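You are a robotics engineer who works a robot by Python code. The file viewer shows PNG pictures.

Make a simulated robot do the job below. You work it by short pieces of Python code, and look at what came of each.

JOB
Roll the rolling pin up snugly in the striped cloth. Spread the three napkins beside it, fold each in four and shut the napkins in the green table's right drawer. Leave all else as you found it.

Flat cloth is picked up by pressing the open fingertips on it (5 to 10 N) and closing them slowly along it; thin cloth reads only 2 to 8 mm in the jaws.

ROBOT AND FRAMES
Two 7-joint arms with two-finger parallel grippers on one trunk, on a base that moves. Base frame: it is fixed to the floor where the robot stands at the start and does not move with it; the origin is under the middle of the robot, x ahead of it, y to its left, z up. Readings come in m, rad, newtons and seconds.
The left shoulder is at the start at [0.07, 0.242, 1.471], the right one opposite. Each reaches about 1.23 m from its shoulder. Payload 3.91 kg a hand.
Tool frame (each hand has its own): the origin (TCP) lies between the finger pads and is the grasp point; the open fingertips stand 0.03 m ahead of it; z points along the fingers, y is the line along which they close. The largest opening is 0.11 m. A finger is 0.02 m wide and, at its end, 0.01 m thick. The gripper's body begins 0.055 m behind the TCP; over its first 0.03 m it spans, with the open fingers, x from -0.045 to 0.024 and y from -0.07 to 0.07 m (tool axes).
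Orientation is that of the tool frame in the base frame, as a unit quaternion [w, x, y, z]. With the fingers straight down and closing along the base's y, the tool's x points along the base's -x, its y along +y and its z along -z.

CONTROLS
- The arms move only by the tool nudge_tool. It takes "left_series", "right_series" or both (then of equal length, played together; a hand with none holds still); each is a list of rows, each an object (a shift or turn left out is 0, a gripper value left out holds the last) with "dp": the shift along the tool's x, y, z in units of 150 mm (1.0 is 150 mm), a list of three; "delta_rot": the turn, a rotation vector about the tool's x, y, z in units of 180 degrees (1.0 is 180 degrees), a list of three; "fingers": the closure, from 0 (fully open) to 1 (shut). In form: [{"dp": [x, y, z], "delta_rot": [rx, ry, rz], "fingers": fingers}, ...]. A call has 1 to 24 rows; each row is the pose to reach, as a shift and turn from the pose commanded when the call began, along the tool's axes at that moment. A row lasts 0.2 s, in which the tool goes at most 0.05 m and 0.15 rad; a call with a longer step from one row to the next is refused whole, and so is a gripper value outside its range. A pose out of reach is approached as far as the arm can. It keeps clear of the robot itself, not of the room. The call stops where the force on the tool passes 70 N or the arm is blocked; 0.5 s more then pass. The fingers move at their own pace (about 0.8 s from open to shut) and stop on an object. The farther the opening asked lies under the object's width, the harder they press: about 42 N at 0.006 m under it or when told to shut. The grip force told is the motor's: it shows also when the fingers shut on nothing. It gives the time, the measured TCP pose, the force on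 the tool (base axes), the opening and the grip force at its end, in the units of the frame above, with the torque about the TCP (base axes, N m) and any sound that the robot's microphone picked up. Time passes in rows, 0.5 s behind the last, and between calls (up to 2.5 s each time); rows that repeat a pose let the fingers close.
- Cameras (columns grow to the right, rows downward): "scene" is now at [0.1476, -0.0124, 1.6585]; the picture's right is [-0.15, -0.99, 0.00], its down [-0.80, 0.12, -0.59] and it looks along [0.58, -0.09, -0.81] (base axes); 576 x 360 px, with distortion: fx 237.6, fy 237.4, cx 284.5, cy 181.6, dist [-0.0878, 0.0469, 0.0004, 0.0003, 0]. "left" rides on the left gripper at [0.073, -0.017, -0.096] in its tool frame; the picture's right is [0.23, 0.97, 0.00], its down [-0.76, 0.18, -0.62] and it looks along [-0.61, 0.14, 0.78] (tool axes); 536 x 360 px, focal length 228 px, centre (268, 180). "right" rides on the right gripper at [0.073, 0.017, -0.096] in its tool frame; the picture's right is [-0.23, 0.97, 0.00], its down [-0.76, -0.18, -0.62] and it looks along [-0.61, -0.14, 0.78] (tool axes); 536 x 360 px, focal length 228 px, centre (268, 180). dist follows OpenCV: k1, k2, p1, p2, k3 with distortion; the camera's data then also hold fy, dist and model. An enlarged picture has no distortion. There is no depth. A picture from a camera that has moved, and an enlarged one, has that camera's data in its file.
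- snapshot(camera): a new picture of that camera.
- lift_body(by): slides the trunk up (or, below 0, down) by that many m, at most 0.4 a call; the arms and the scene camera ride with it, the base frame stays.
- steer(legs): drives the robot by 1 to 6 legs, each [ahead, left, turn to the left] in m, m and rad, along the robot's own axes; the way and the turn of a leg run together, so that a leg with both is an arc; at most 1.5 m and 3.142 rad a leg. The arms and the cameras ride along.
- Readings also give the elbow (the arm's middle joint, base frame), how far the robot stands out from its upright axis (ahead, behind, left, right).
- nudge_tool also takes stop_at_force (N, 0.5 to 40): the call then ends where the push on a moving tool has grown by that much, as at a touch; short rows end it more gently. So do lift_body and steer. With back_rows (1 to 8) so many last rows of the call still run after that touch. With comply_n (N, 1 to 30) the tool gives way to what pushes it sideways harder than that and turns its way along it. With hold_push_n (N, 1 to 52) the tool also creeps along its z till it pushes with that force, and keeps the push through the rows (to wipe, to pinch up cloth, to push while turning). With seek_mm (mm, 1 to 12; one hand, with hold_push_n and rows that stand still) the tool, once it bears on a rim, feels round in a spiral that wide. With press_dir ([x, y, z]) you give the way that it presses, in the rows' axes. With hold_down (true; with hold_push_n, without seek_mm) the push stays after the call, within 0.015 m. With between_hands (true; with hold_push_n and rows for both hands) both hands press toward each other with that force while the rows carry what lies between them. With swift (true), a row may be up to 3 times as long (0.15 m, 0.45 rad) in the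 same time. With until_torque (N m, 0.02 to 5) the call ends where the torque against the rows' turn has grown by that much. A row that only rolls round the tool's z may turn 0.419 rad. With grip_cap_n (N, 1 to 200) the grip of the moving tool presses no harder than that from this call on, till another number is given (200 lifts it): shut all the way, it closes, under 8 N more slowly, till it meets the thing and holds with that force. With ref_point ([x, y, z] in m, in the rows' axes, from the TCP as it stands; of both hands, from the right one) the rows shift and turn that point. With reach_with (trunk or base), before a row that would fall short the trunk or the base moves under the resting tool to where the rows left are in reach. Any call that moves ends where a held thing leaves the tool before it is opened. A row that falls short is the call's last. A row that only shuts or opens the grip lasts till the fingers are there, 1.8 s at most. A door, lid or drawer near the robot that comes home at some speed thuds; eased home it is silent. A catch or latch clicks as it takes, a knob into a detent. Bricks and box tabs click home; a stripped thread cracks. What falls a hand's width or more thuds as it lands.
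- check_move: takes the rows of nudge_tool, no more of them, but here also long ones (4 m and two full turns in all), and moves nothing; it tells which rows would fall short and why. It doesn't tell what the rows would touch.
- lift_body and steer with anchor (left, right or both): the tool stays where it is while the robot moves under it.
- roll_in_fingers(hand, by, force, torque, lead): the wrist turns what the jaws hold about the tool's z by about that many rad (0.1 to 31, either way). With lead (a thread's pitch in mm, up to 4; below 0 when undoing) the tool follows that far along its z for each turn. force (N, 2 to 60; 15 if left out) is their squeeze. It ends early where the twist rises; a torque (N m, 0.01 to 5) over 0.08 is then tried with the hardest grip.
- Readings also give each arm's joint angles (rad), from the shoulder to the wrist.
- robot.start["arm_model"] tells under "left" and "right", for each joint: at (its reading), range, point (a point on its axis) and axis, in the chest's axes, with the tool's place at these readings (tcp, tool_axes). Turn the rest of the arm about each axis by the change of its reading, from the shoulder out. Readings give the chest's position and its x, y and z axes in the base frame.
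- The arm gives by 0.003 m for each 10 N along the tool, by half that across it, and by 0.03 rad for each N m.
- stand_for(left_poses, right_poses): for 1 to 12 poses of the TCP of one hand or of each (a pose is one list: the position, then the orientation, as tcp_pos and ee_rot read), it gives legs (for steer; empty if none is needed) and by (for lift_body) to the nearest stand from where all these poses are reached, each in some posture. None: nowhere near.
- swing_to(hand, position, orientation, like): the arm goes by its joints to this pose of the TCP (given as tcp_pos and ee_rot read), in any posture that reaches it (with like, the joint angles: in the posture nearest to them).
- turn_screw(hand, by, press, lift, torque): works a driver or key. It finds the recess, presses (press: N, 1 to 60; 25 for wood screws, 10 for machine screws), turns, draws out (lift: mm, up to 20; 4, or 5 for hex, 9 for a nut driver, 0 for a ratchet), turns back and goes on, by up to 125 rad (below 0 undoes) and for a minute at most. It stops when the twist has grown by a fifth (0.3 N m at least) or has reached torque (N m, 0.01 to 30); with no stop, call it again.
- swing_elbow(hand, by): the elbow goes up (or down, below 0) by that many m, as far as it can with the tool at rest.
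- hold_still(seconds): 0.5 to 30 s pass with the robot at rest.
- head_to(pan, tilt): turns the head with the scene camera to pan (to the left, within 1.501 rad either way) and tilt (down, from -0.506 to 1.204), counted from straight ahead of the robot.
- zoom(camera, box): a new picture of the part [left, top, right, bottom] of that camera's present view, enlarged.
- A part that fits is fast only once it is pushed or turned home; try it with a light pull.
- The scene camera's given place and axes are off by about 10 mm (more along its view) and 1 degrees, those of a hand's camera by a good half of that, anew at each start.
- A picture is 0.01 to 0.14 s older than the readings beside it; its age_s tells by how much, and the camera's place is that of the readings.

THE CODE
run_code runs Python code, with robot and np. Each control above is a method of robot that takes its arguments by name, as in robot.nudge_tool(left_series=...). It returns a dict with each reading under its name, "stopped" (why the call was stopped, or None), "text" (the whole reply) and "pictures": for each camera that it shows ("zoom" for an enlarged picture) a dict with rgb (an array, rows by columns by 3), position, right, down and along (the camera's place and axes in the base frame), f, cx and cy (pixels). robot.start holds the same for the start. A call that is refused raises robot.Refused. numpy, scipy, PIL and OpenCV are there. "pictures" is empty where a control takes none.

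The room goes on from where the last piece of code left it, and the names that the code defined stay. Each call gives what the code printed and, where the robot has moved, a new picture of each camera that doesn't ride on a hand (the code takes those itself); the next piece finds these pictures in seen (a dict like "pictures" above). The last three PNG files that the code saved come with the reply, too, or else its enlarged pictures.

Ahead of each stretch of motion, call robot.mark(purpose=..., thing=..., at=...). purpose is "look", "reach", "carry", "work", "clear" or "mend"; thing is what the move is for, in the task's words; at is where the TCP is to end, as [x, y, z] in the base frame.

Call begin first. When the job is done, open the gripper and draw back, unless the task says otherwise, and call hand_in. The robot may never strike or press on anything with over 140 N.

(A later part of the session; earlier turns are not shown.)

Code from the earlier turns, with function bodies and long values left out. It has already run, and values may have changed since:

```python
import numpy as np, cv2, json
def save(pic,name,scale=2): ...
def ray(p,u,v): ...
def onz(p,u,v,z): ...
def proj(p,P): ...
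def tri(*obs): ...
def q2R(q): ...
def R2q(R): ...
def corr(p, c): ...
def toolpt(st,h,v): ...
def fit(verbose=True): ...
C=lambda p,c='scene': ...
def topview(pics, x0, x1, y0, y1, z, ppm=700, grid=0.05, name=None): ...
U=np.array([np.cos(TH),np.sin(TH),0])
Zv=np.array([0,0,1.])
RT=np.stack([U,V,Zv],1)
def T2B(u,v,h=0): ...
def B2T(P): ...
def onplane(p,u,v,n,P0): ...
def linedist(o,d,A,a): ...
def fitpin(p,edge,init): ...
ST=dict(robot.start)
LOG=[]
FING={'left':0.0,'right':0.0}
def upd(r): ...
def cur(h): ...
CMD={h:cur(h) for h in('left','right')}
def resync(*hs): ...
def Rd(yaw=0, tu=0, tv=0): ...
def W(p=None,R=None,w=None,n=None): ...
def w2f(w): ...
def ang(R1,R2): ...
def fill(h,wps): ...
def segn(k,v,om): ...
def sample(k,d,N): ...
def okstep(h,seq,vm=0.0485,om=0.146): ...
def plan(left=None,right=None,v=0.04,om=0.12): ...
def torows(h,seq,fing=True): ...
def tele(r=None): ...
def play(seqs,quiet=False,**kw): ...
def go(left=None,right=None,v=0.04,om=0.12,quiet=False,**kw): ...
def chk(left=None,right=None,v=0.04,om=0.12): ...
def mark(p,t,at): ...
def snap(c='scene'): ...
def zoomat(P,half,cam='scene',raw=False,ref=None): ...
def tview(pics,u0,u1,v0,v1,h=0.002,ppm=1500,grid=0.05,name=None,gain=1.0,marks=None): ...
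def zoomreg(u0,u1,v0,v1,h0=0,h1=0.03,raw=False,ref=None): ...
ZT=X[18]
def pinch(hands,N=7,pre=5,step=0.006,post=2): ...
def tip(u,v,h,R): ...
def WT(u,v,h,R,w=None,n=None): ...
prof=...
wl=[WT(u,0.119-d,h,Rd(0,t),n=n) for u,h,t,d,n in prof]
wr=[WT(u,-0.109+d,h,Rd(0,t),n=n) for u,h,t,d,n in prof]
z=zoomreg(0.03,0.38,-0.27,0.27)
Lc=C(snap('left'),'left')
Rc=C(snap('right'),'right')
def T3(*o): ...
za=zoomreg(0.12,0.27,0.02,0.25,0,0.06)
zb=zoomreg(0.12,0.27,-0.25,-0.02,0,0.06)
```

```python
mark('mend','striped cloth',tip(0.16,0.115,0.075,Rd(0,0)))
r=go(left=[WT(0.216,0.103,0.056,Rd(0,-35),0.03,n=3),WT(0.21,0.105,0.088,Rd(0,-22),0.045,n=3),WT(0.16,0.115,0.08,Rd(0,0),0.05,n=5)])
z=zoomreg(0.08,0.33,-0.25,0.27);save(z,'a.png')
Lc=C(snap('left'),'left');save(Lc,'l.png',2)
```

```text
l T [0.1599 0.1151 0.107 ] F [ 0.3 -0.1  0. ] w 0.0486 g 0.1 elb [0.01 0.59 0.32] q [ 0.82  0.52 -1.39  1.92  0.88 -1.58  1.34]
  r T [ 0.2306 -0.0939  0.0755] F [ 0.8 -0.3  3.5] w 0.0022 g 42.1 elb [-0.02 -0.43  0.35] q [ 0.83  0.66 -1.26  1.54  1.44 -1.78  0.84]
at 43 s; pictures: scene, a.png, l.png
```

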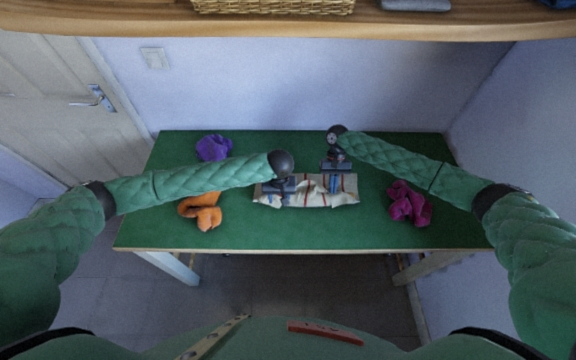

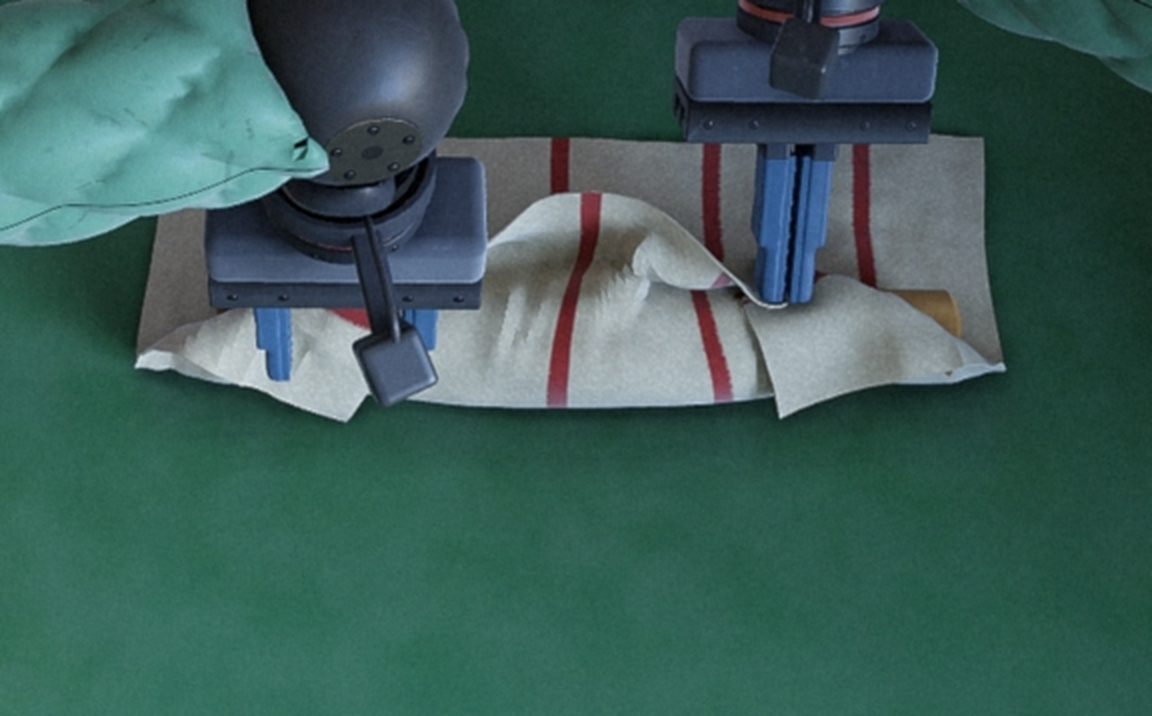

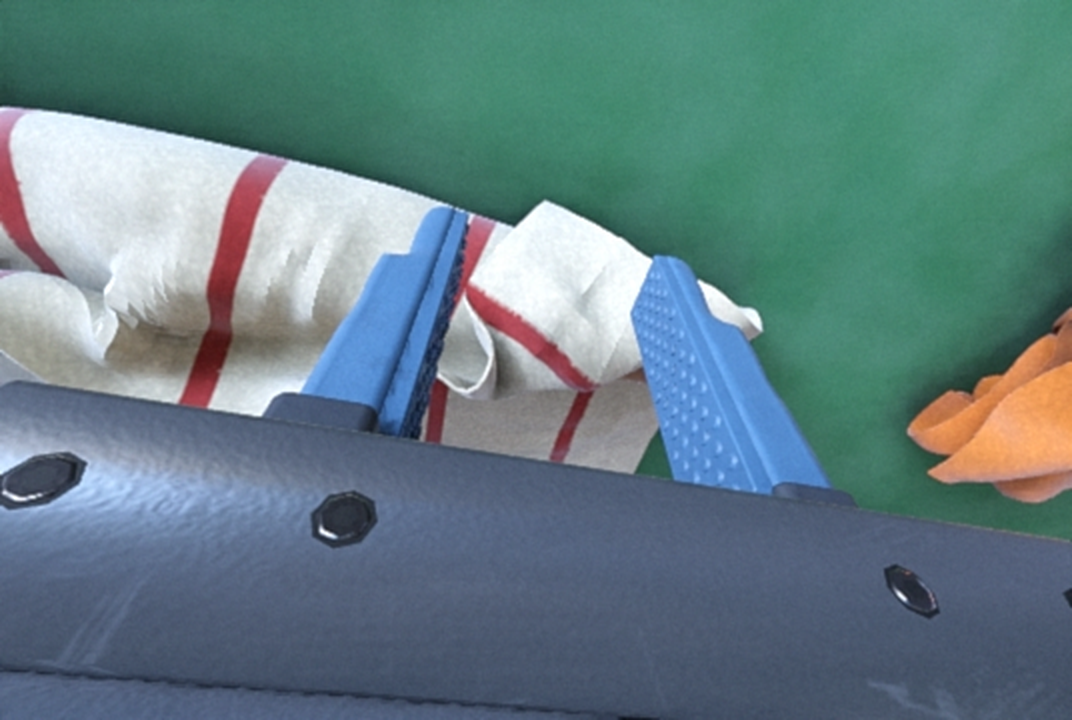

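```python
print('Lcorner',T3((z,173,210.5),(Lc,273,100.5)))
za=zoomreg(0.14,0.23,0.05,0.20,0,0.05);save(za,'a.png',1.5)
zl=C(robot.zoom(camera='left',box=[200,80,400,215])['pictures']['zoom'],'left');save(zl,'l.png',1.5)
# rear silhouette of the flap from both cameras (line along v)
def line_uh(a,b):
    (o0,d0),(o1,d1)=ray(*a),ray(*b);a0,a1=B2T(o0),B2T(o1);e0,e1=RT.T@d0,RT.T@d1
    t=np.linalg.solve(np.array([[e0[0],-e1[0]],[e0[2],-e1[2]]]),[a1[0]-a0[0],a1[2]-a0[2]]);return a0+t[0]*e0,a1+t[1]*e1
print(line_uh((z,205,201.5),(Lc,245,109)))
print(B2T(Lc['position']))
```

```text
Lcorner (array([0.1691, 0.1161, 0.0021]), [0.0002, 0.0002])
(array([ 0.1905,  0.0841, -0.0194]), array([ 0.1905,  0.0948, -0.0194]))
[0.1043 0.0974 0.1893]
at 43 s; pictures: a.png, l.png
```

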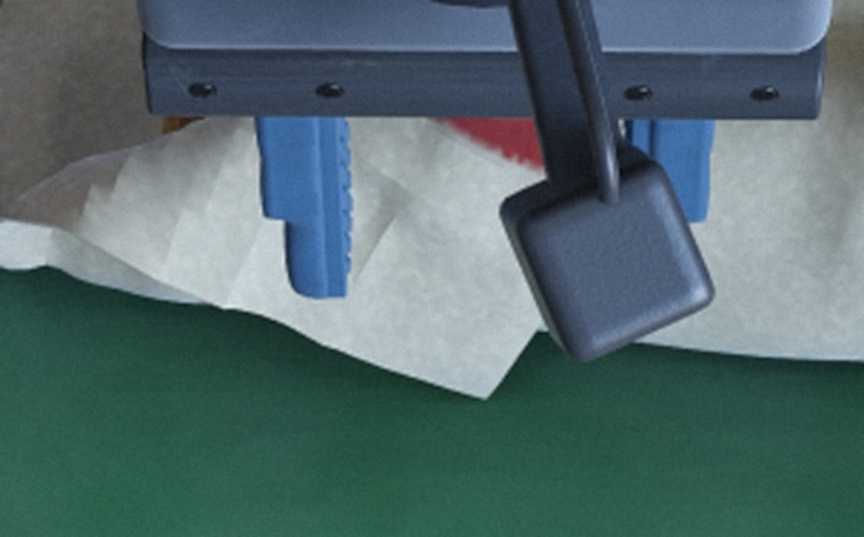

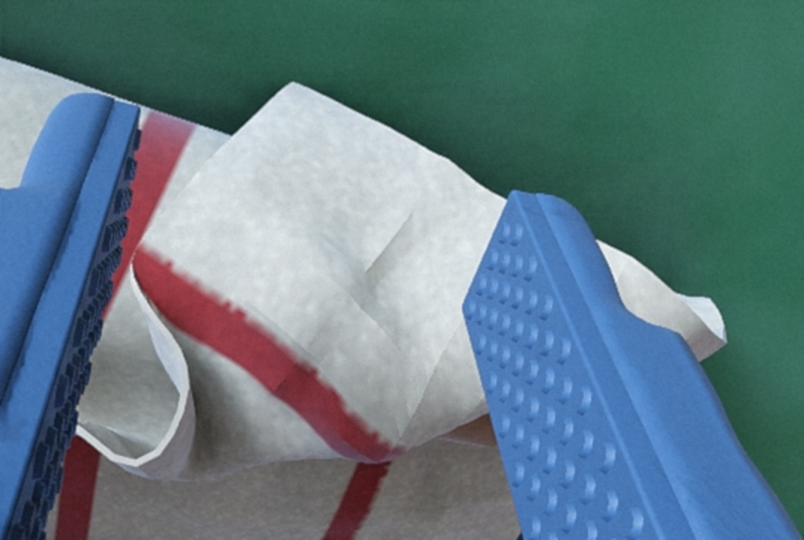

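```python
def close(hands,step=0.01,post=2):
    n=max(int(np.ceil(0.11*(1-FING[h])/step)) for h in hands)
    return play({h:[(CMD[h][0],CMD[h][1],f) for f in list(np.linspace(FING[h],1,n+1)[1:])+[1.0]*post] for h in hands})
mark('mend','striped cloth',tip(0.17,0.121,0.003,Rd()))
r=go(left=[WT(0.162,0.121,0.03,Rd(),0.06,n=4),WT(0.170,0.121,0.0035,Rd(),n=4)])
zl=snap('left');save(zl,'l0.png',1.5)
```

```text
l T [0.1697 0.1218 0.0307] F [-0.5  0.7  3.9] w 0.0598 g 0.0 elb [-0.01  0.59  0.3 ] q [ 0.77  0.51 -1.43  1.79  0.83 -1.48  1.28]
  r T [ 0.2307 -0.094   0.0756] F [ 1.1 -0.3  2.9] w 0.0022 g 41.8 elb [-0.02 -0.43  0.35] q [ 0.83  0.66 -1.26  1.54  1.44 -1.78  0.84]
at 46 s; pictures: scene, l0.png
```

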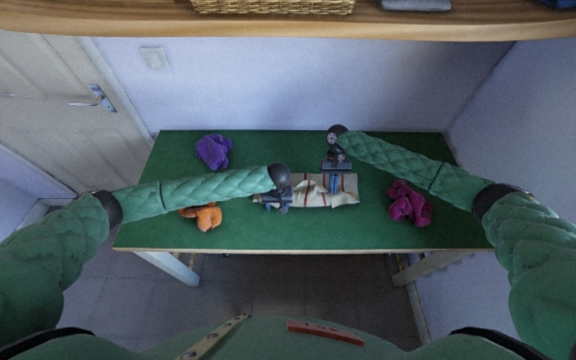

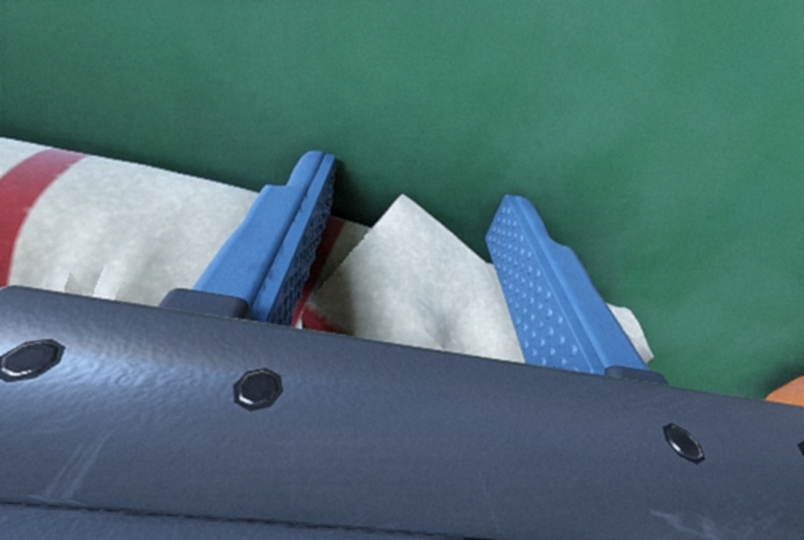

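```python
def estcmd(h):
    p,R=cur(h);F=R.T@np.array(ST[h+'_contact_force'])
    if np.linalg.norm(F)<1.2: F=F*0
    return p-R@(F*[0.00015,0.00015,0.0003]),R
def resync(*hs):
    for h in hs or('left','right'): CMD[h]=estcmd(h)
def play(seqs,quiet=False,**kw):
    N=len(next(iter(seqs.values())));nc=int(np.ceil(N/24));cuts=np.linspace(0,N,nc+1).round().astype(int)
    for a,b in zip(cuts,cuts[1:]):
        args={h+'_series':torows(h,s[a:b]) for h,s in seqs.items()}
        r=upd(robot.nudge_tool(**args,**kw));LOG.append(r['text'])
        for h,s in seqs.items():
            FING[h]=float(s[b-1][2])
            if r['stopped'] or kw.get('hold_push_n') or kw.get('comply_n'): resync(h)
            else:
                CMD[h]=(s[b-1][0],s[b-1][1]);pe,Re=estcmd(h)
                e=np.linalg.norm(pe-CMD[h][0]);ea=ang(Re,CMD[h][1])
                if e>0.006 or ea>0.04: print('  !!',h,'off by',round(e,4),round(ea,3))
                elif e>0.0012 or ea>0.012: CMD[h]=(pe if e>0.0012 else CMD[h][0],Re if ea>0.012 else CMD[h][1])
        if r['stopped']: break
    if not quiet or r['stopped']: tele(r)
    return r
resync()
r=close(['left'],step=0.008,post=3)
save(snap('left'),'l.png',1.5)
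```

```text
l T [0.1691 0.122  0.0305] F [-0.2  0.   1.1] w 0.0018 g 41.8 elb [-0.01  0.59  0.3 ] q [ 0.77  0.51 -1.43  1.8   0.83 -1.47  1.28]
  r T [ 0.2307 -0.094   0.0756] F [ 0.7 -0.4  3. ] w 0.0022 g 41.5 elb [-0.02 -0.43  0.35] q [ 0.83  0.66 -1.26  1.54  1.44 -1.78  0.84]
at 51 s; pictures: scene, l.png
```

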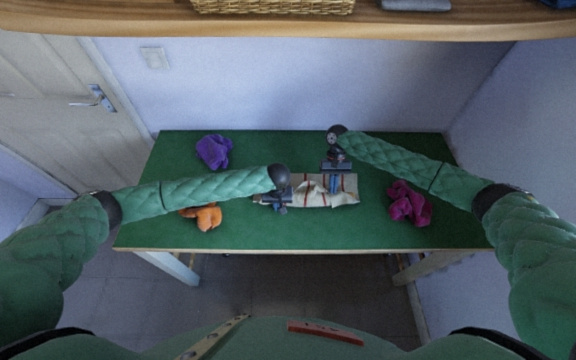

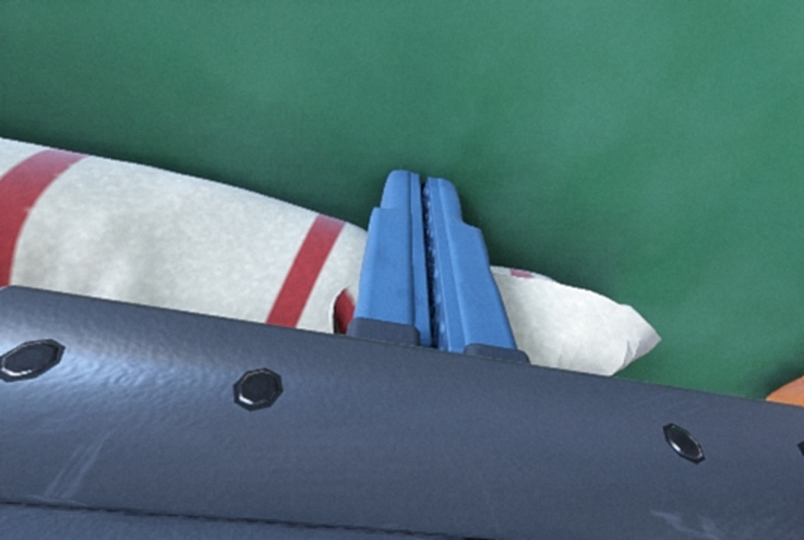

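```python
mark('mend','striped cloth',tip(0.24,0.2,0.072,Rd()))
r=go(left=[WT(0.16,0.135,0.05,Rd(),n=4),WT(0.185,0.18,0.095,Rd(),n=4),WT(0.24,0.20,0.072,Rd(0,-10),n=4)])
z=zoomreg(0.08,0.33,-0.25,0.27);save(z,'a.png')
Lc=C(snap('left'),'left');save(Lc,'l.png',1.5)
```

```text
l T [0.2451 0.2004 0.1007] F [-0.6 -0.5  0. ] w 0.0018 g 41.9 elb [0.01 0.63 0.35] q [ 0.87  0.59 -1.32  1.73  1.12 -1.57  1.09]
  r T [ 0.2312 -0.0936  0.0754] F [ 1.5 -0.3  2.8] w 0.0022 g 41.6 elb [-0.02 -0.43  0.35] q [ 0.83  0.66 -1.26  1.54  1.44 -1.78  0.84]
at 54 s; pictures: scene, a.png, l.png
```

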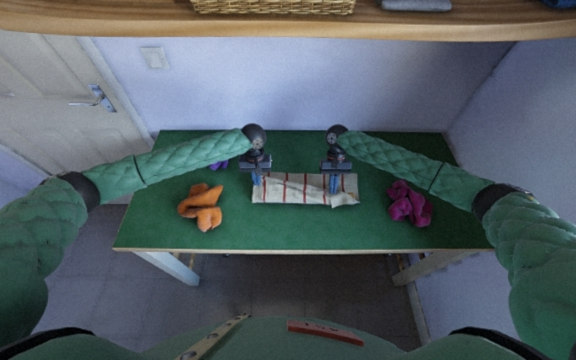

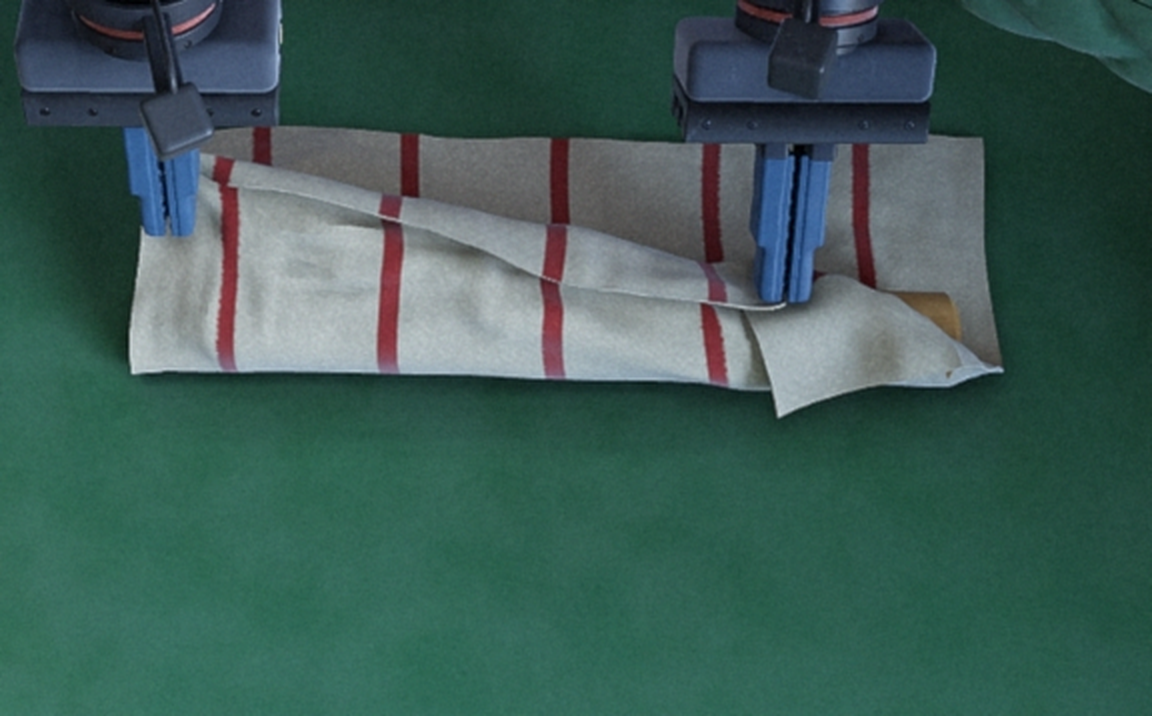

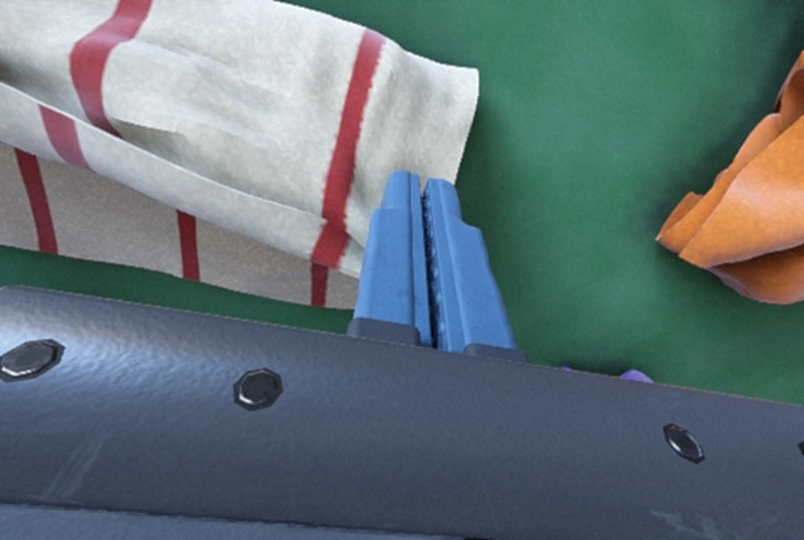

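```python
mark('mend','striped cloth',tip(0.158,-0.105,0.07,Rd(0,0)))
r=go(right=[WT(0.216,-0.094,0.056,Rd(0,-35),0.03,n=3),WT(0.21,-0.096,0.088,Rd(0,-22),0.045,n=3),WT(0.155,-0.105,0.07,Rd(0,0),0.06,n=5)])
z=zoomreg(0.08,0.33,-0.25,0.27);save(z,'a.png')
Rc=C(snap('right'),'right');save(Rc,'r.png',2)
```

```text
l T [0.2453 0.1998 0.1006] F [ 0.1 -0.  -0.1] w 0.0018 g 41.8 elb [0.01 0.63 0.35] q [ 0.87  0.59 -1.32  1.72  1.13 -1.57  1.08]
  r T [ 0.1549 -0.105   0.1001] F [0.2 0.2 0.2] w 0.0612 g 0.1 elb [-0.11 -0.53  0.38] q [ 0.71  0.89 -1.27  2.03  0.93 -1.45  1.09]
at 57 s; pictures: scene, a.png, r.png
```

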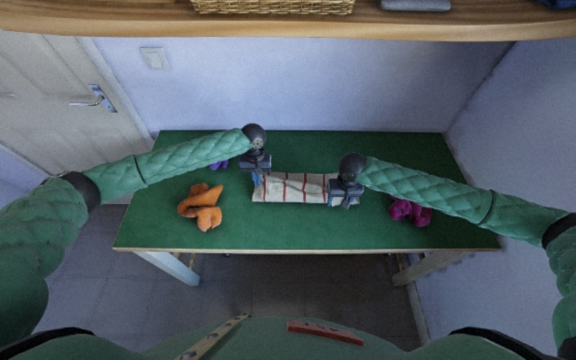

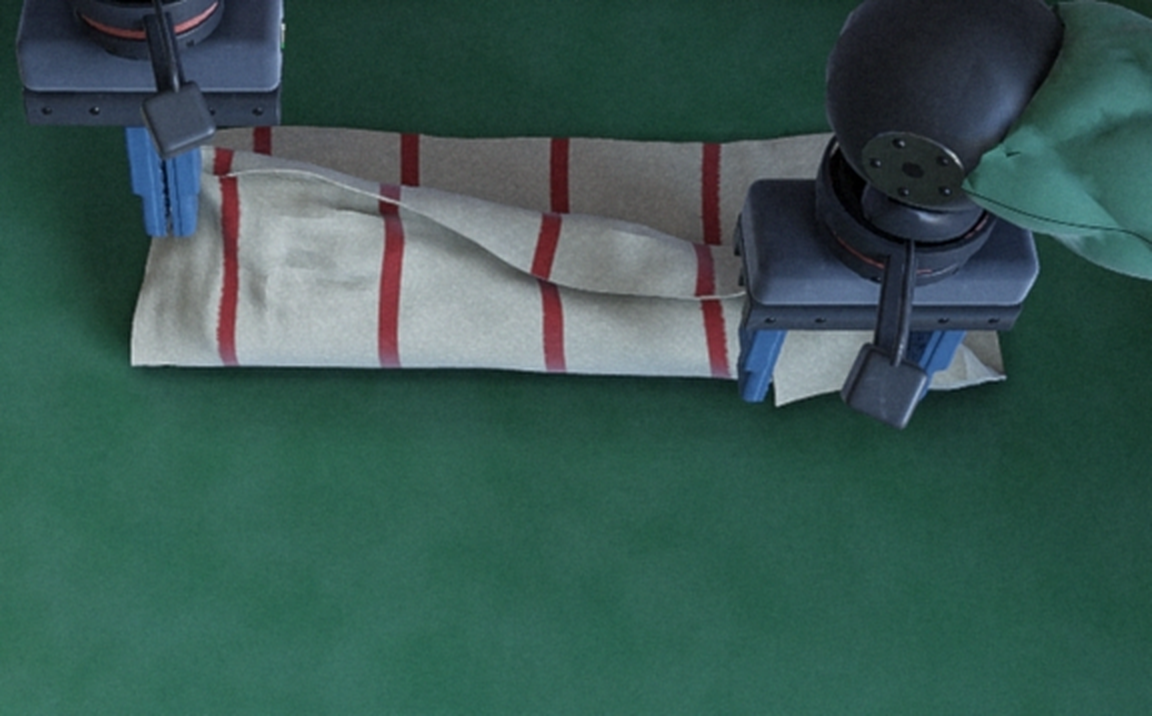

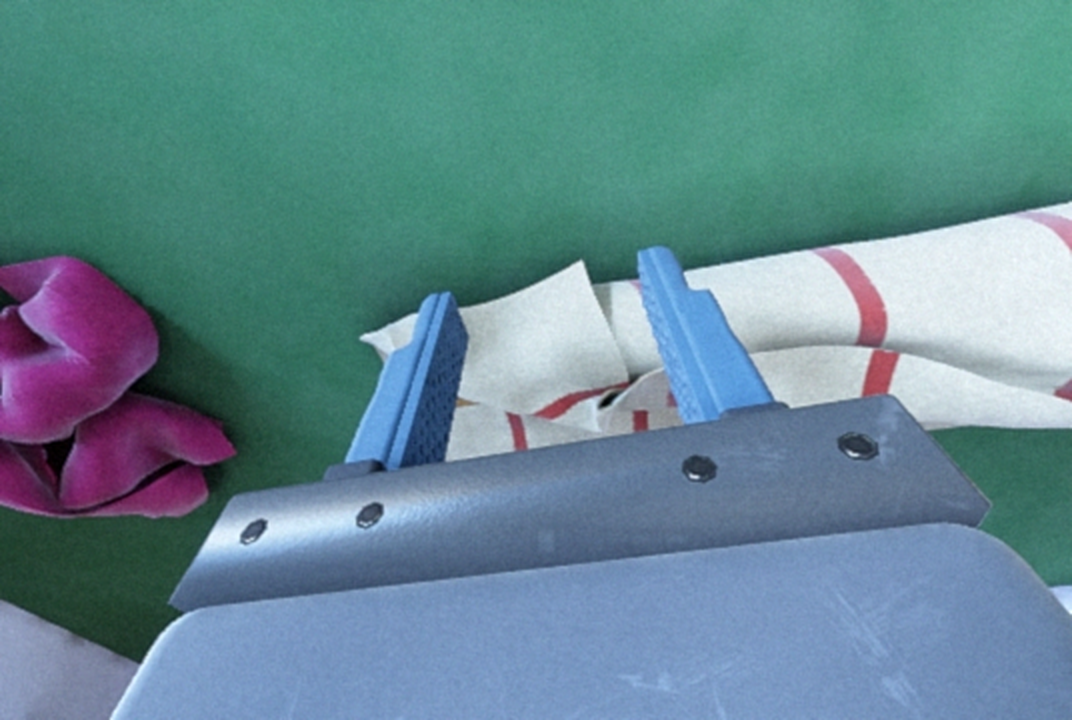

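```python
print('Rcorner',T3((z,388,203),(Rc,291.5,130)))
for h in (0.005,0.02): print(B2T(onz(z,388,203,ZT+h)),B2T(onz(Rc,291.5,130,ZT+h)))
for px in ((70,182.5),(200,184),(280,186),(355,188.5)): print('rear sil',B2T(onz(z,*px,ZT+0.024)))
```

```text
Rcorner (array([ 0.1706, -0.0921,  0.017 ]), [0.0002, 0.0002])
[ 0.1767 -0.095   0.005 ] [ 0.177  -0.0922  0.005 ]
[ 0.1687 -0.0914  0.02  ] [ 0.1693 -0.0921  0.02  ]
rear sil [0.1873 0.2155 0.024 ]
rear sil [0.1864 0.0897 0.024 ]
rear sil [0.1846 0.0123 0.024 ]
rear sil [ 0.1822 -0.0602  0.024 ]
at 57 s; pictures: none, as the robot has not moved
```

```python
mark('mend','striped cloth',tip(0.174,-0.101,0.004,Rd()))
r=go(right=[WT(0.164,-0.101,0.03,Rd(),0.05,n=4),WT(0.174,-0.101,0.004,Rd(),n=4)],quiet=True)
save(snap('right'),'r0.png',1.5)
r=close(['right'],step=0.008,post=3)
save(snap('right'),'r.png',1.5)
```

```text
l T [0.2451 0.1997 0.1008] F [ 0.2 -0.   0. ] w 0.0018 g 42.1 elb [0.01 0.63 0.35] q [ 0.87  0.59 -1.32  1.72  1.13 -1.57  1.08]
  r T [ 0.174  -0.1011  0.034 ] F [ 0.2 -0.   0.3] w 0.0 g 32.5 elb [-0.1  -0.5   0.35] q [ 0.68  0.83 -1.3   1.89  0.88 -1.37  1.04]
at 63 s; pictures: scene, r0.png, r.png
```

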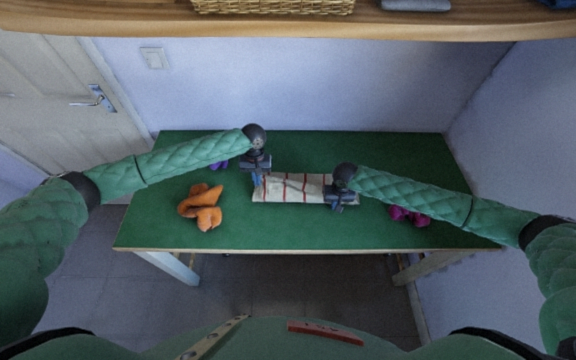

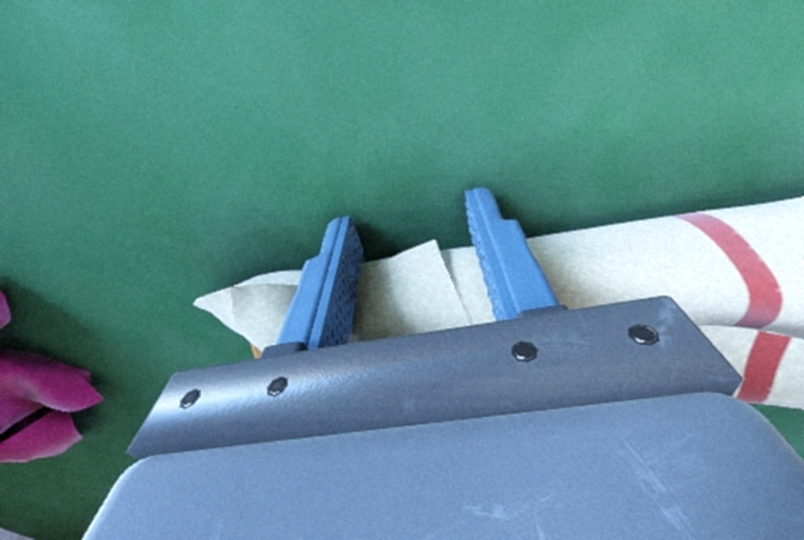

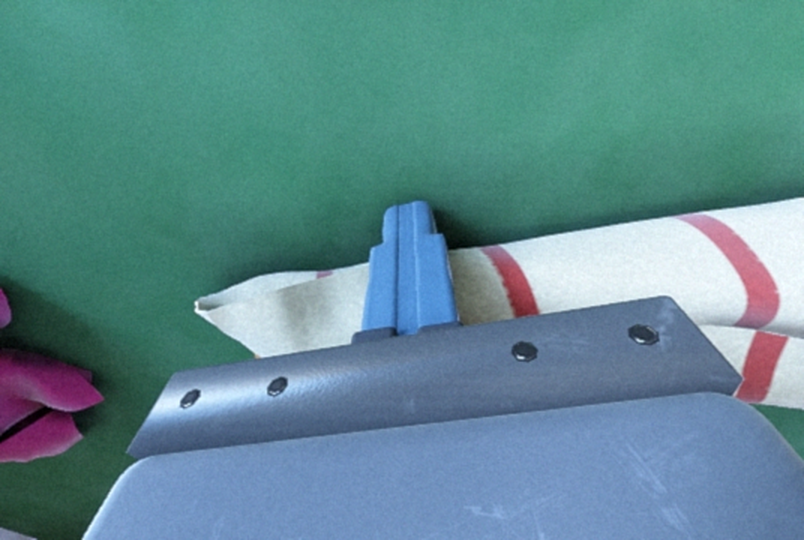

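```python
mark('mend','striped cloth',tip(0.185,-0.115,0.075,Rd(0,0)))
r=go(right=[WT(0.163,-0.103,0.02,Rd(),0.012,n=3),WT(0.168,-0.112,0.08,Rd(),0.035,n=4)])
z=zoomreg(0.08,0.33,-0.25,0.27);save(z,'a.png')
Rc=C(snap('right'),'right');save(Rc,'r.png',2)
```

```text
l T [0.245  0.1997 0.1008] F [ 0.1 -0.   0.1] w 0.0018 g 42.4 elb [0.01 0.63 0.35] q [ 0.87  0.59 -1.32  1.72  1.13 -1.57  1.08]
  r T [ 0.1686 -0.112   0.11  ] F [ 0.1 -0.1  0.1] w 0.0353 g 0.1 elb [-0.1  -0.53  0.39] q [ 0.74  0.89 -1.26  2.01  0.95 -1.46  1.07]
at 64 s; pictures: scene, a.png, r.png
```

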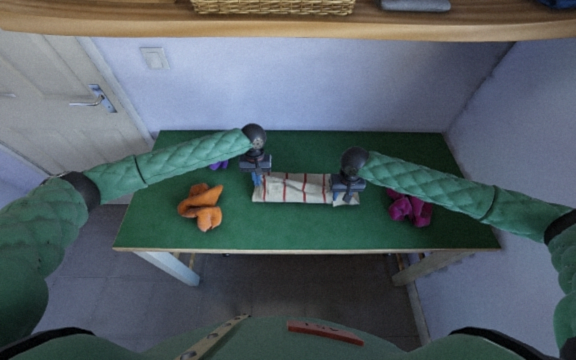

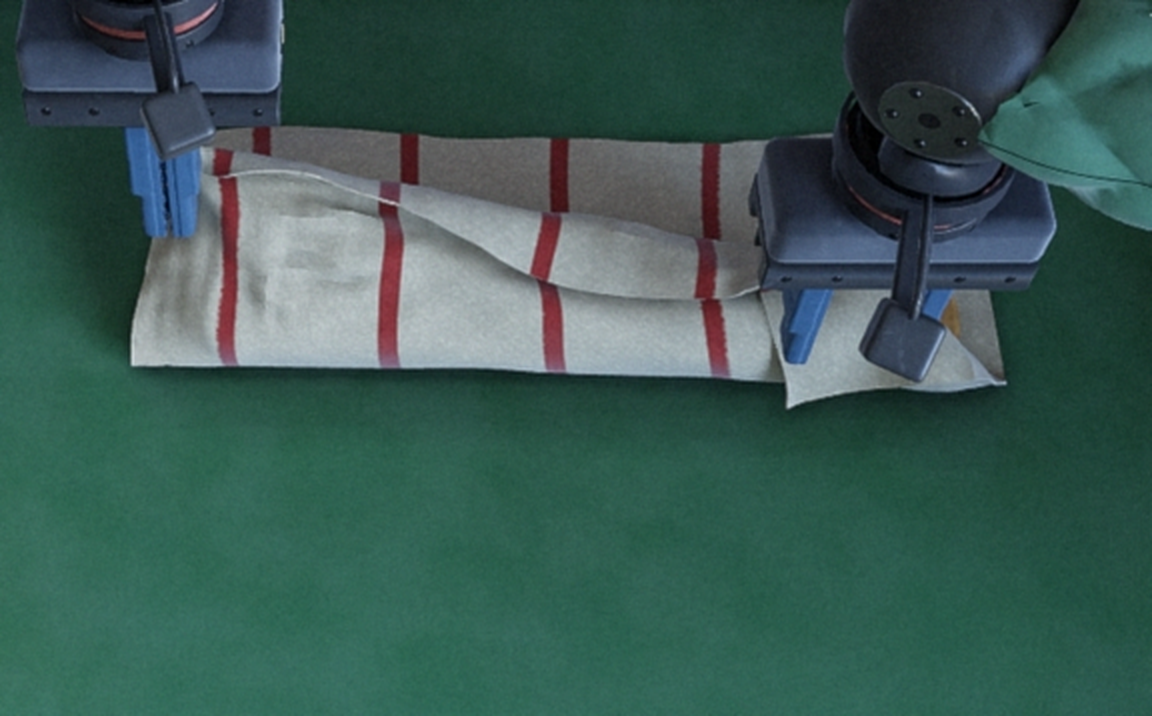

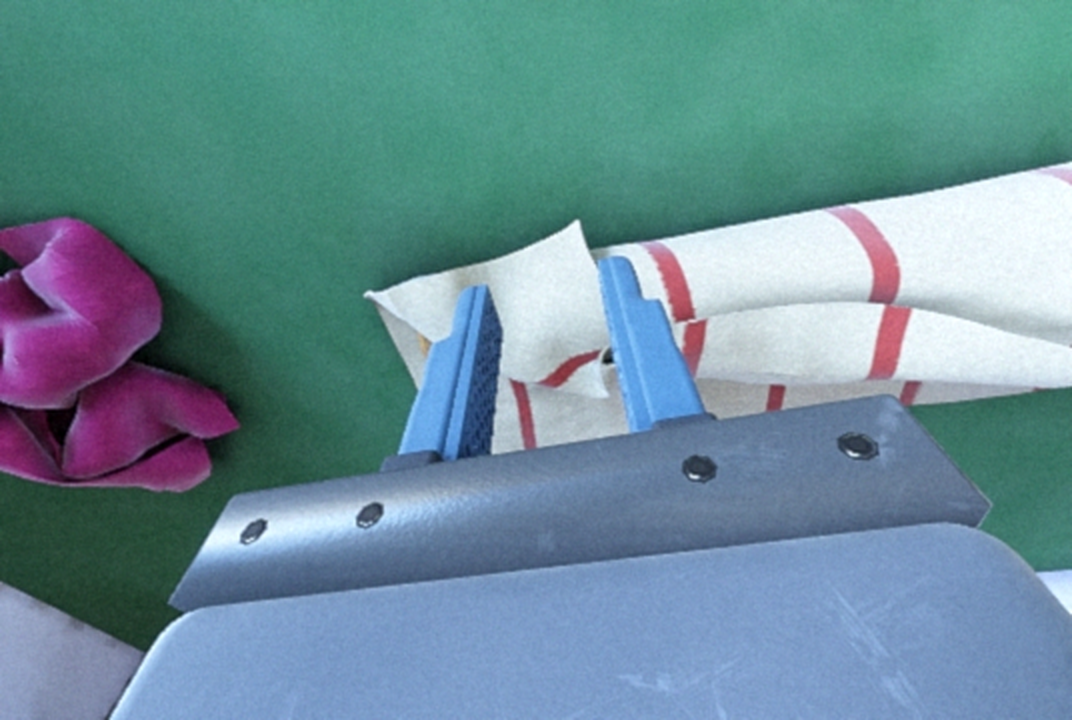

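```python
Rl=Rd(0,35);ph=np.radians(35)
def rollpt(uc,rr,ph): return uc-rr*np.sin(ph),0.0235+rr*np.cos(ph)
u1,h1=rollpt(0.21,0.040,ph);u2,h2=rollpt(0.21,0.021,ph)
mark('mend','striped cloth',tip(u2,-0.117,h2,Rl))
r=go(right=[WT(u1-0.004,-0.117,h1+0.012,Rd(0,25),0.036,n=4),WT(u1+0.002,-0.117,h1+0.001,Rl,n=2)],quiet=True)
r=go(right=[WT(u2-0.001,-0.117,h2,Rl,n=6)],stop_at_force=2.5)
print(B2T(toolpt(ST,'right',[0,0,0.03])))
save(snap('right'),'r.png',1.5)
```

```text
l T [0.2453 0.1996 0.1006] F [ 0.   0.2 -0.1] w 0.0018 g 42.5 elb [0.01 0.63 0.35] q [ 0.87  0.59 -1.32  1.72  1.13 -1.57  1.08]
  r T [ 0.179  -0.1171  0.0674] F [-0.2  0.3  0.7] w 0.0353 g 0.0 elb [-0.16 -0.54  0.36] q [ 0.56  0.93 -1.3   2.07  0.18 -1.16  1.34]
  STOPPED: stopped in row 6 (right hand): the force on the tool changed by as much as was asked; the commanded pose now lies on the row's line, as far along as the tool got
[ 0.1961 -0.1171  0.0428]
at 68 s; pictures: scene, r.png
```

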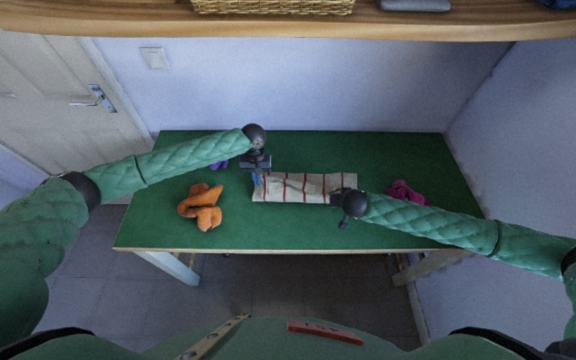

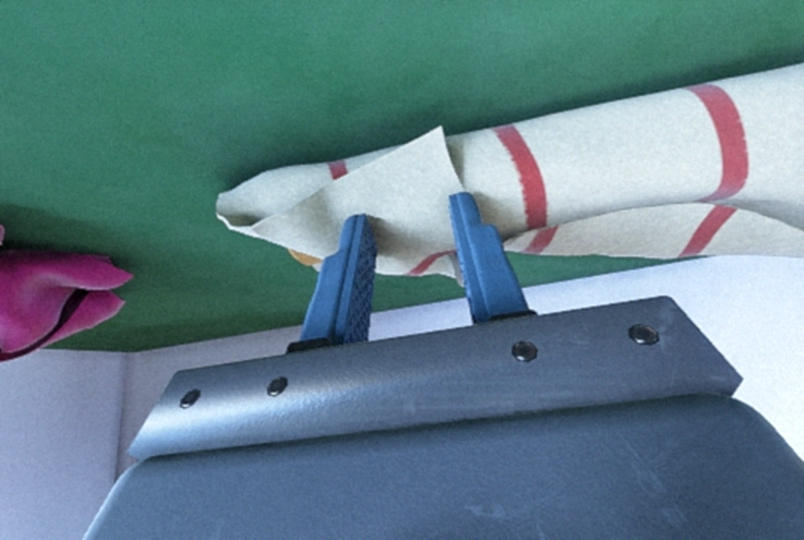

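```python
p,R=CMD['right'];p2=p+0.0004*U-0.001*Zv
fs=[FING['right']]+list(np.linspace(FING['right'],1,7)[1:])+[1,1,1]
r=play({'right':[(p2,R,f) for f in fs]})
save(snap('right'),'r.png',1.5)
```

```text
l T [0.2451 0.1997 0.1008] F [ 0.1  0.1 -0.1] w 0.0018 g 42.2 elb [0.01 0.63 0.35] q [ 0.87  0.59 -1.32  1.72  1.13 -1.57  1.08]
  r T [ 0.1788 -0.1171  0.0668] F [-0.1  0.1  0.1] w 0.0 g 31.2 elb [-0.16 -0.54  0.36] q [ 0.56  0.93 -1.3   2.07  0.17 -1.16  1.34]
at 72 s; pictures: scene, r.png
```

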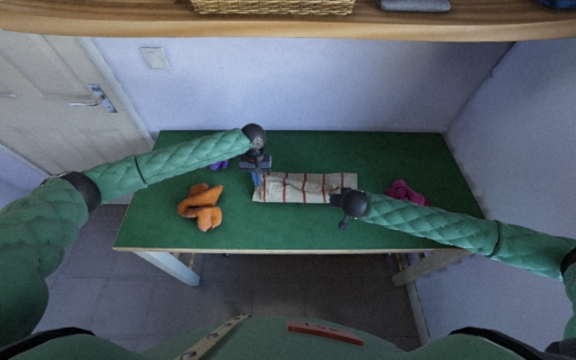

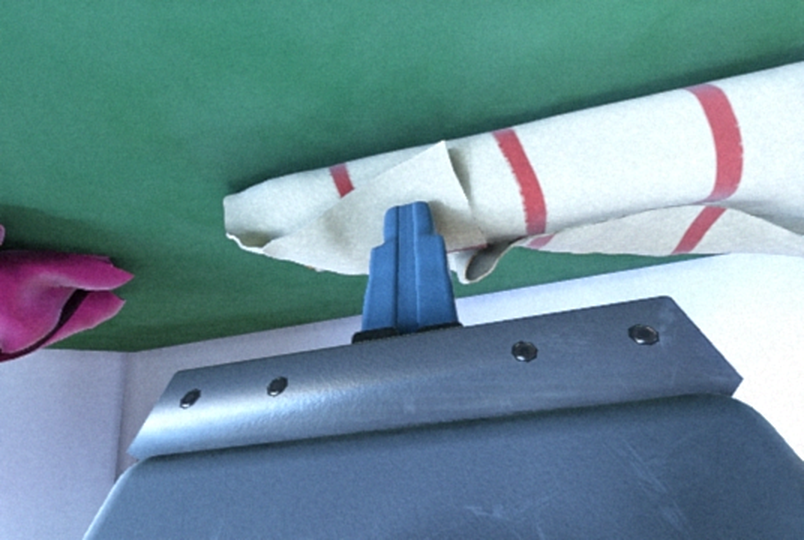

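```python
Rprev=C(snap('right'),'right')
r=go(right=[WT(0.183,-0.116,0.062,Rd(0,28),0.02,n=2),WT(0.17,-0.112,0.085,Rd(0,5),0.05,n=4)])
z=zoomreg(0.13,0.30,-0.25,-0.02);save(z,'a.png')
Rc=C(snap('right'),'right');save(Rc,'r.png',2)
Lc=C(snap('left'),'left')
```

```text
l T [0.2451 0.1999 0.1007] F [ 0.1  0.1 -0.1] w 0.0018 g 41.6 elb [0.01 0.63 0.35] q [ 0.87  0.59 -1.32  1.73  1.13 -1.57  1.08]
  r T [ 0.1671 -0.111   0.1148] F [0.  0.1 0. ] w 0.0497 g 0.1 elb [-0.11 -0.54  0.39] q [ 0.72  0.91 -1.27  2.05  0.87 -1.41  1.11]
at 74 s; pictures: scene, a.png, r.png
```

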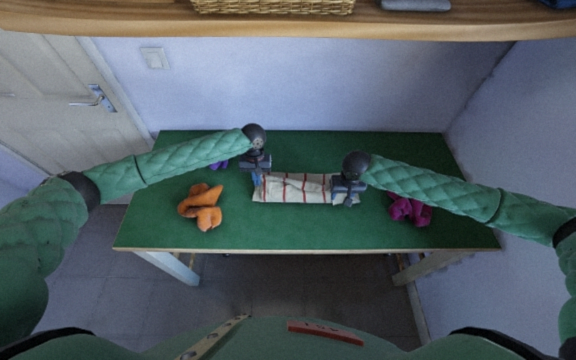

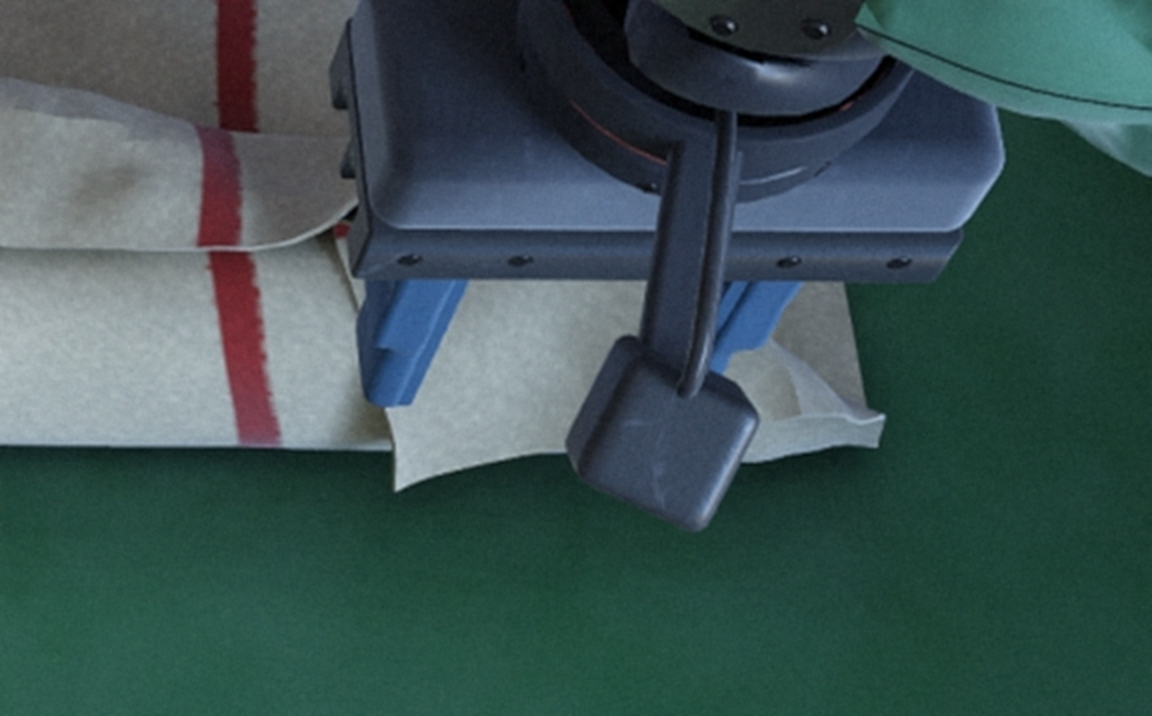

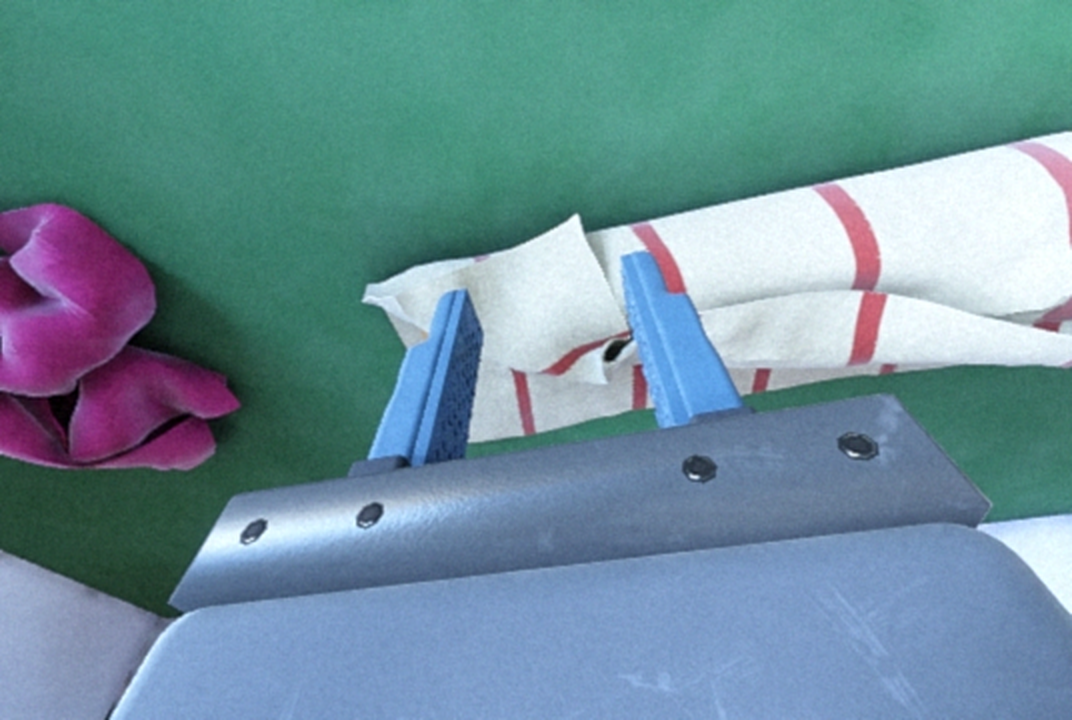

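```python
print('Rcorner',T3((z,197.5,245.5),(Rc,289,106.5)),'rear',B2T(onz(z,150,224,ZT+0.024)))
mark('mend','striped cloth',tip(0.175,-0.15,0.005,Rd()))
r=go(right=[WT(0.165,-0.128,0.04,Rd(),0.108,n=4),WT(0.175,-0.128,0.005,Rd(),0.108,n=4),WT(0.1755,-0.152,0.005,Rd(),0.07,n=6)])
save(snap('right'),'r.png',2)
```

```text
Rcorner (array([ 0.1749, -0.0961,  0.0189]), [0.0001, 0.0001]) rear [ 0.1828 -0.0749  0.024 ]
  l T [0.2452 0.1998 0.1007] F [ 0.2 -0.  -0.1] w 0.0018 g 41.9 elb [0.01 0.63 0.35] q [ 0.87  0.59 -1.32  1.72  1.13 -1.57  1.08]
  r T [ 0.1756 -0.1516  0.0349] F [0.1 0.2 0. ] w 0.0709 g 0.1 elb [-0.12 -0.53  0.38] q [ 0.68  0.91 -1.29  1.89  0.91 -1.32  0.99]
at 78 s; pictures: scene, r.png
```

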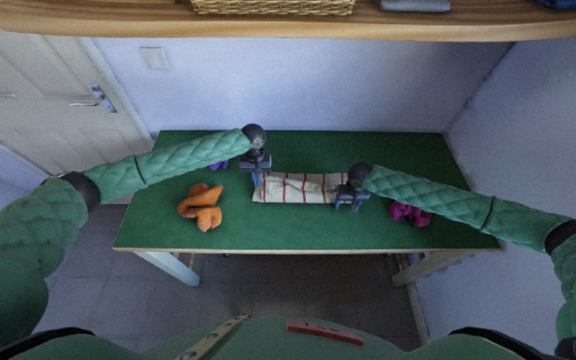

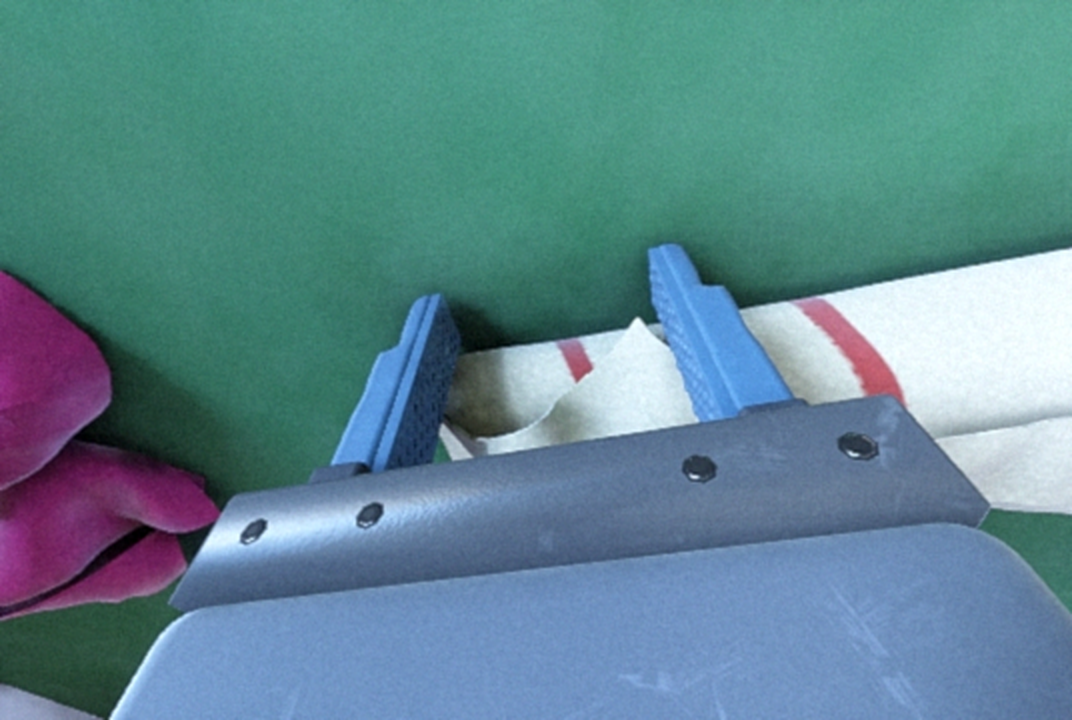

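```python
def tang(tu,v,uc=0.2105,rr=0.0245,beyond=0.018):
    R=Rd(0,tu);a=np.radians(-tu)   # front face tangent to the roll's back
    n=np.array([-np.cos(a),np.sin(a)]);d=np.array([-np.sin(a),-np.cos(a)])
    c=np.array([uc,0.0235])+n*(rr+0.010)+d*beyond
    return c[0],v,c[1],R
mark('mend','striped cloth',tip(*tang(-28,-0.142)))
r=go(right=[WT(*tang(-14,-0.153),0.066,n=3),WT(*tang(-28,-0.153),0.06,n=3)],quiet=True)
save(snap('right'),'r0.png',1.5)
r=go(right=[WT(*tang(-28,-0.143),0.0,n=7),W(n=2)])
save(snap('right'),'r.png',1.5)
```

```text
l T [0.2451 0.1997 0.1008] F [ 0.2 -0.   0.1] w 0.0018 g 41.9 elb [0.01 0.63 0.35] q [ 0.87  0.59 -1.33  1.73  1.12 -1.57  1.08]
  r T [ 0.1858 -0.1433  0.0501] F [ 0.2 -0.   0.1] w 0.0 g 23.9 elb [-0.07 -0.49  0.36] q [ 0.76  0.79 -1.27  1.67  1.35 -1.65  0.84]
at 82 s; pictures: scene, r0.png, r.png
```

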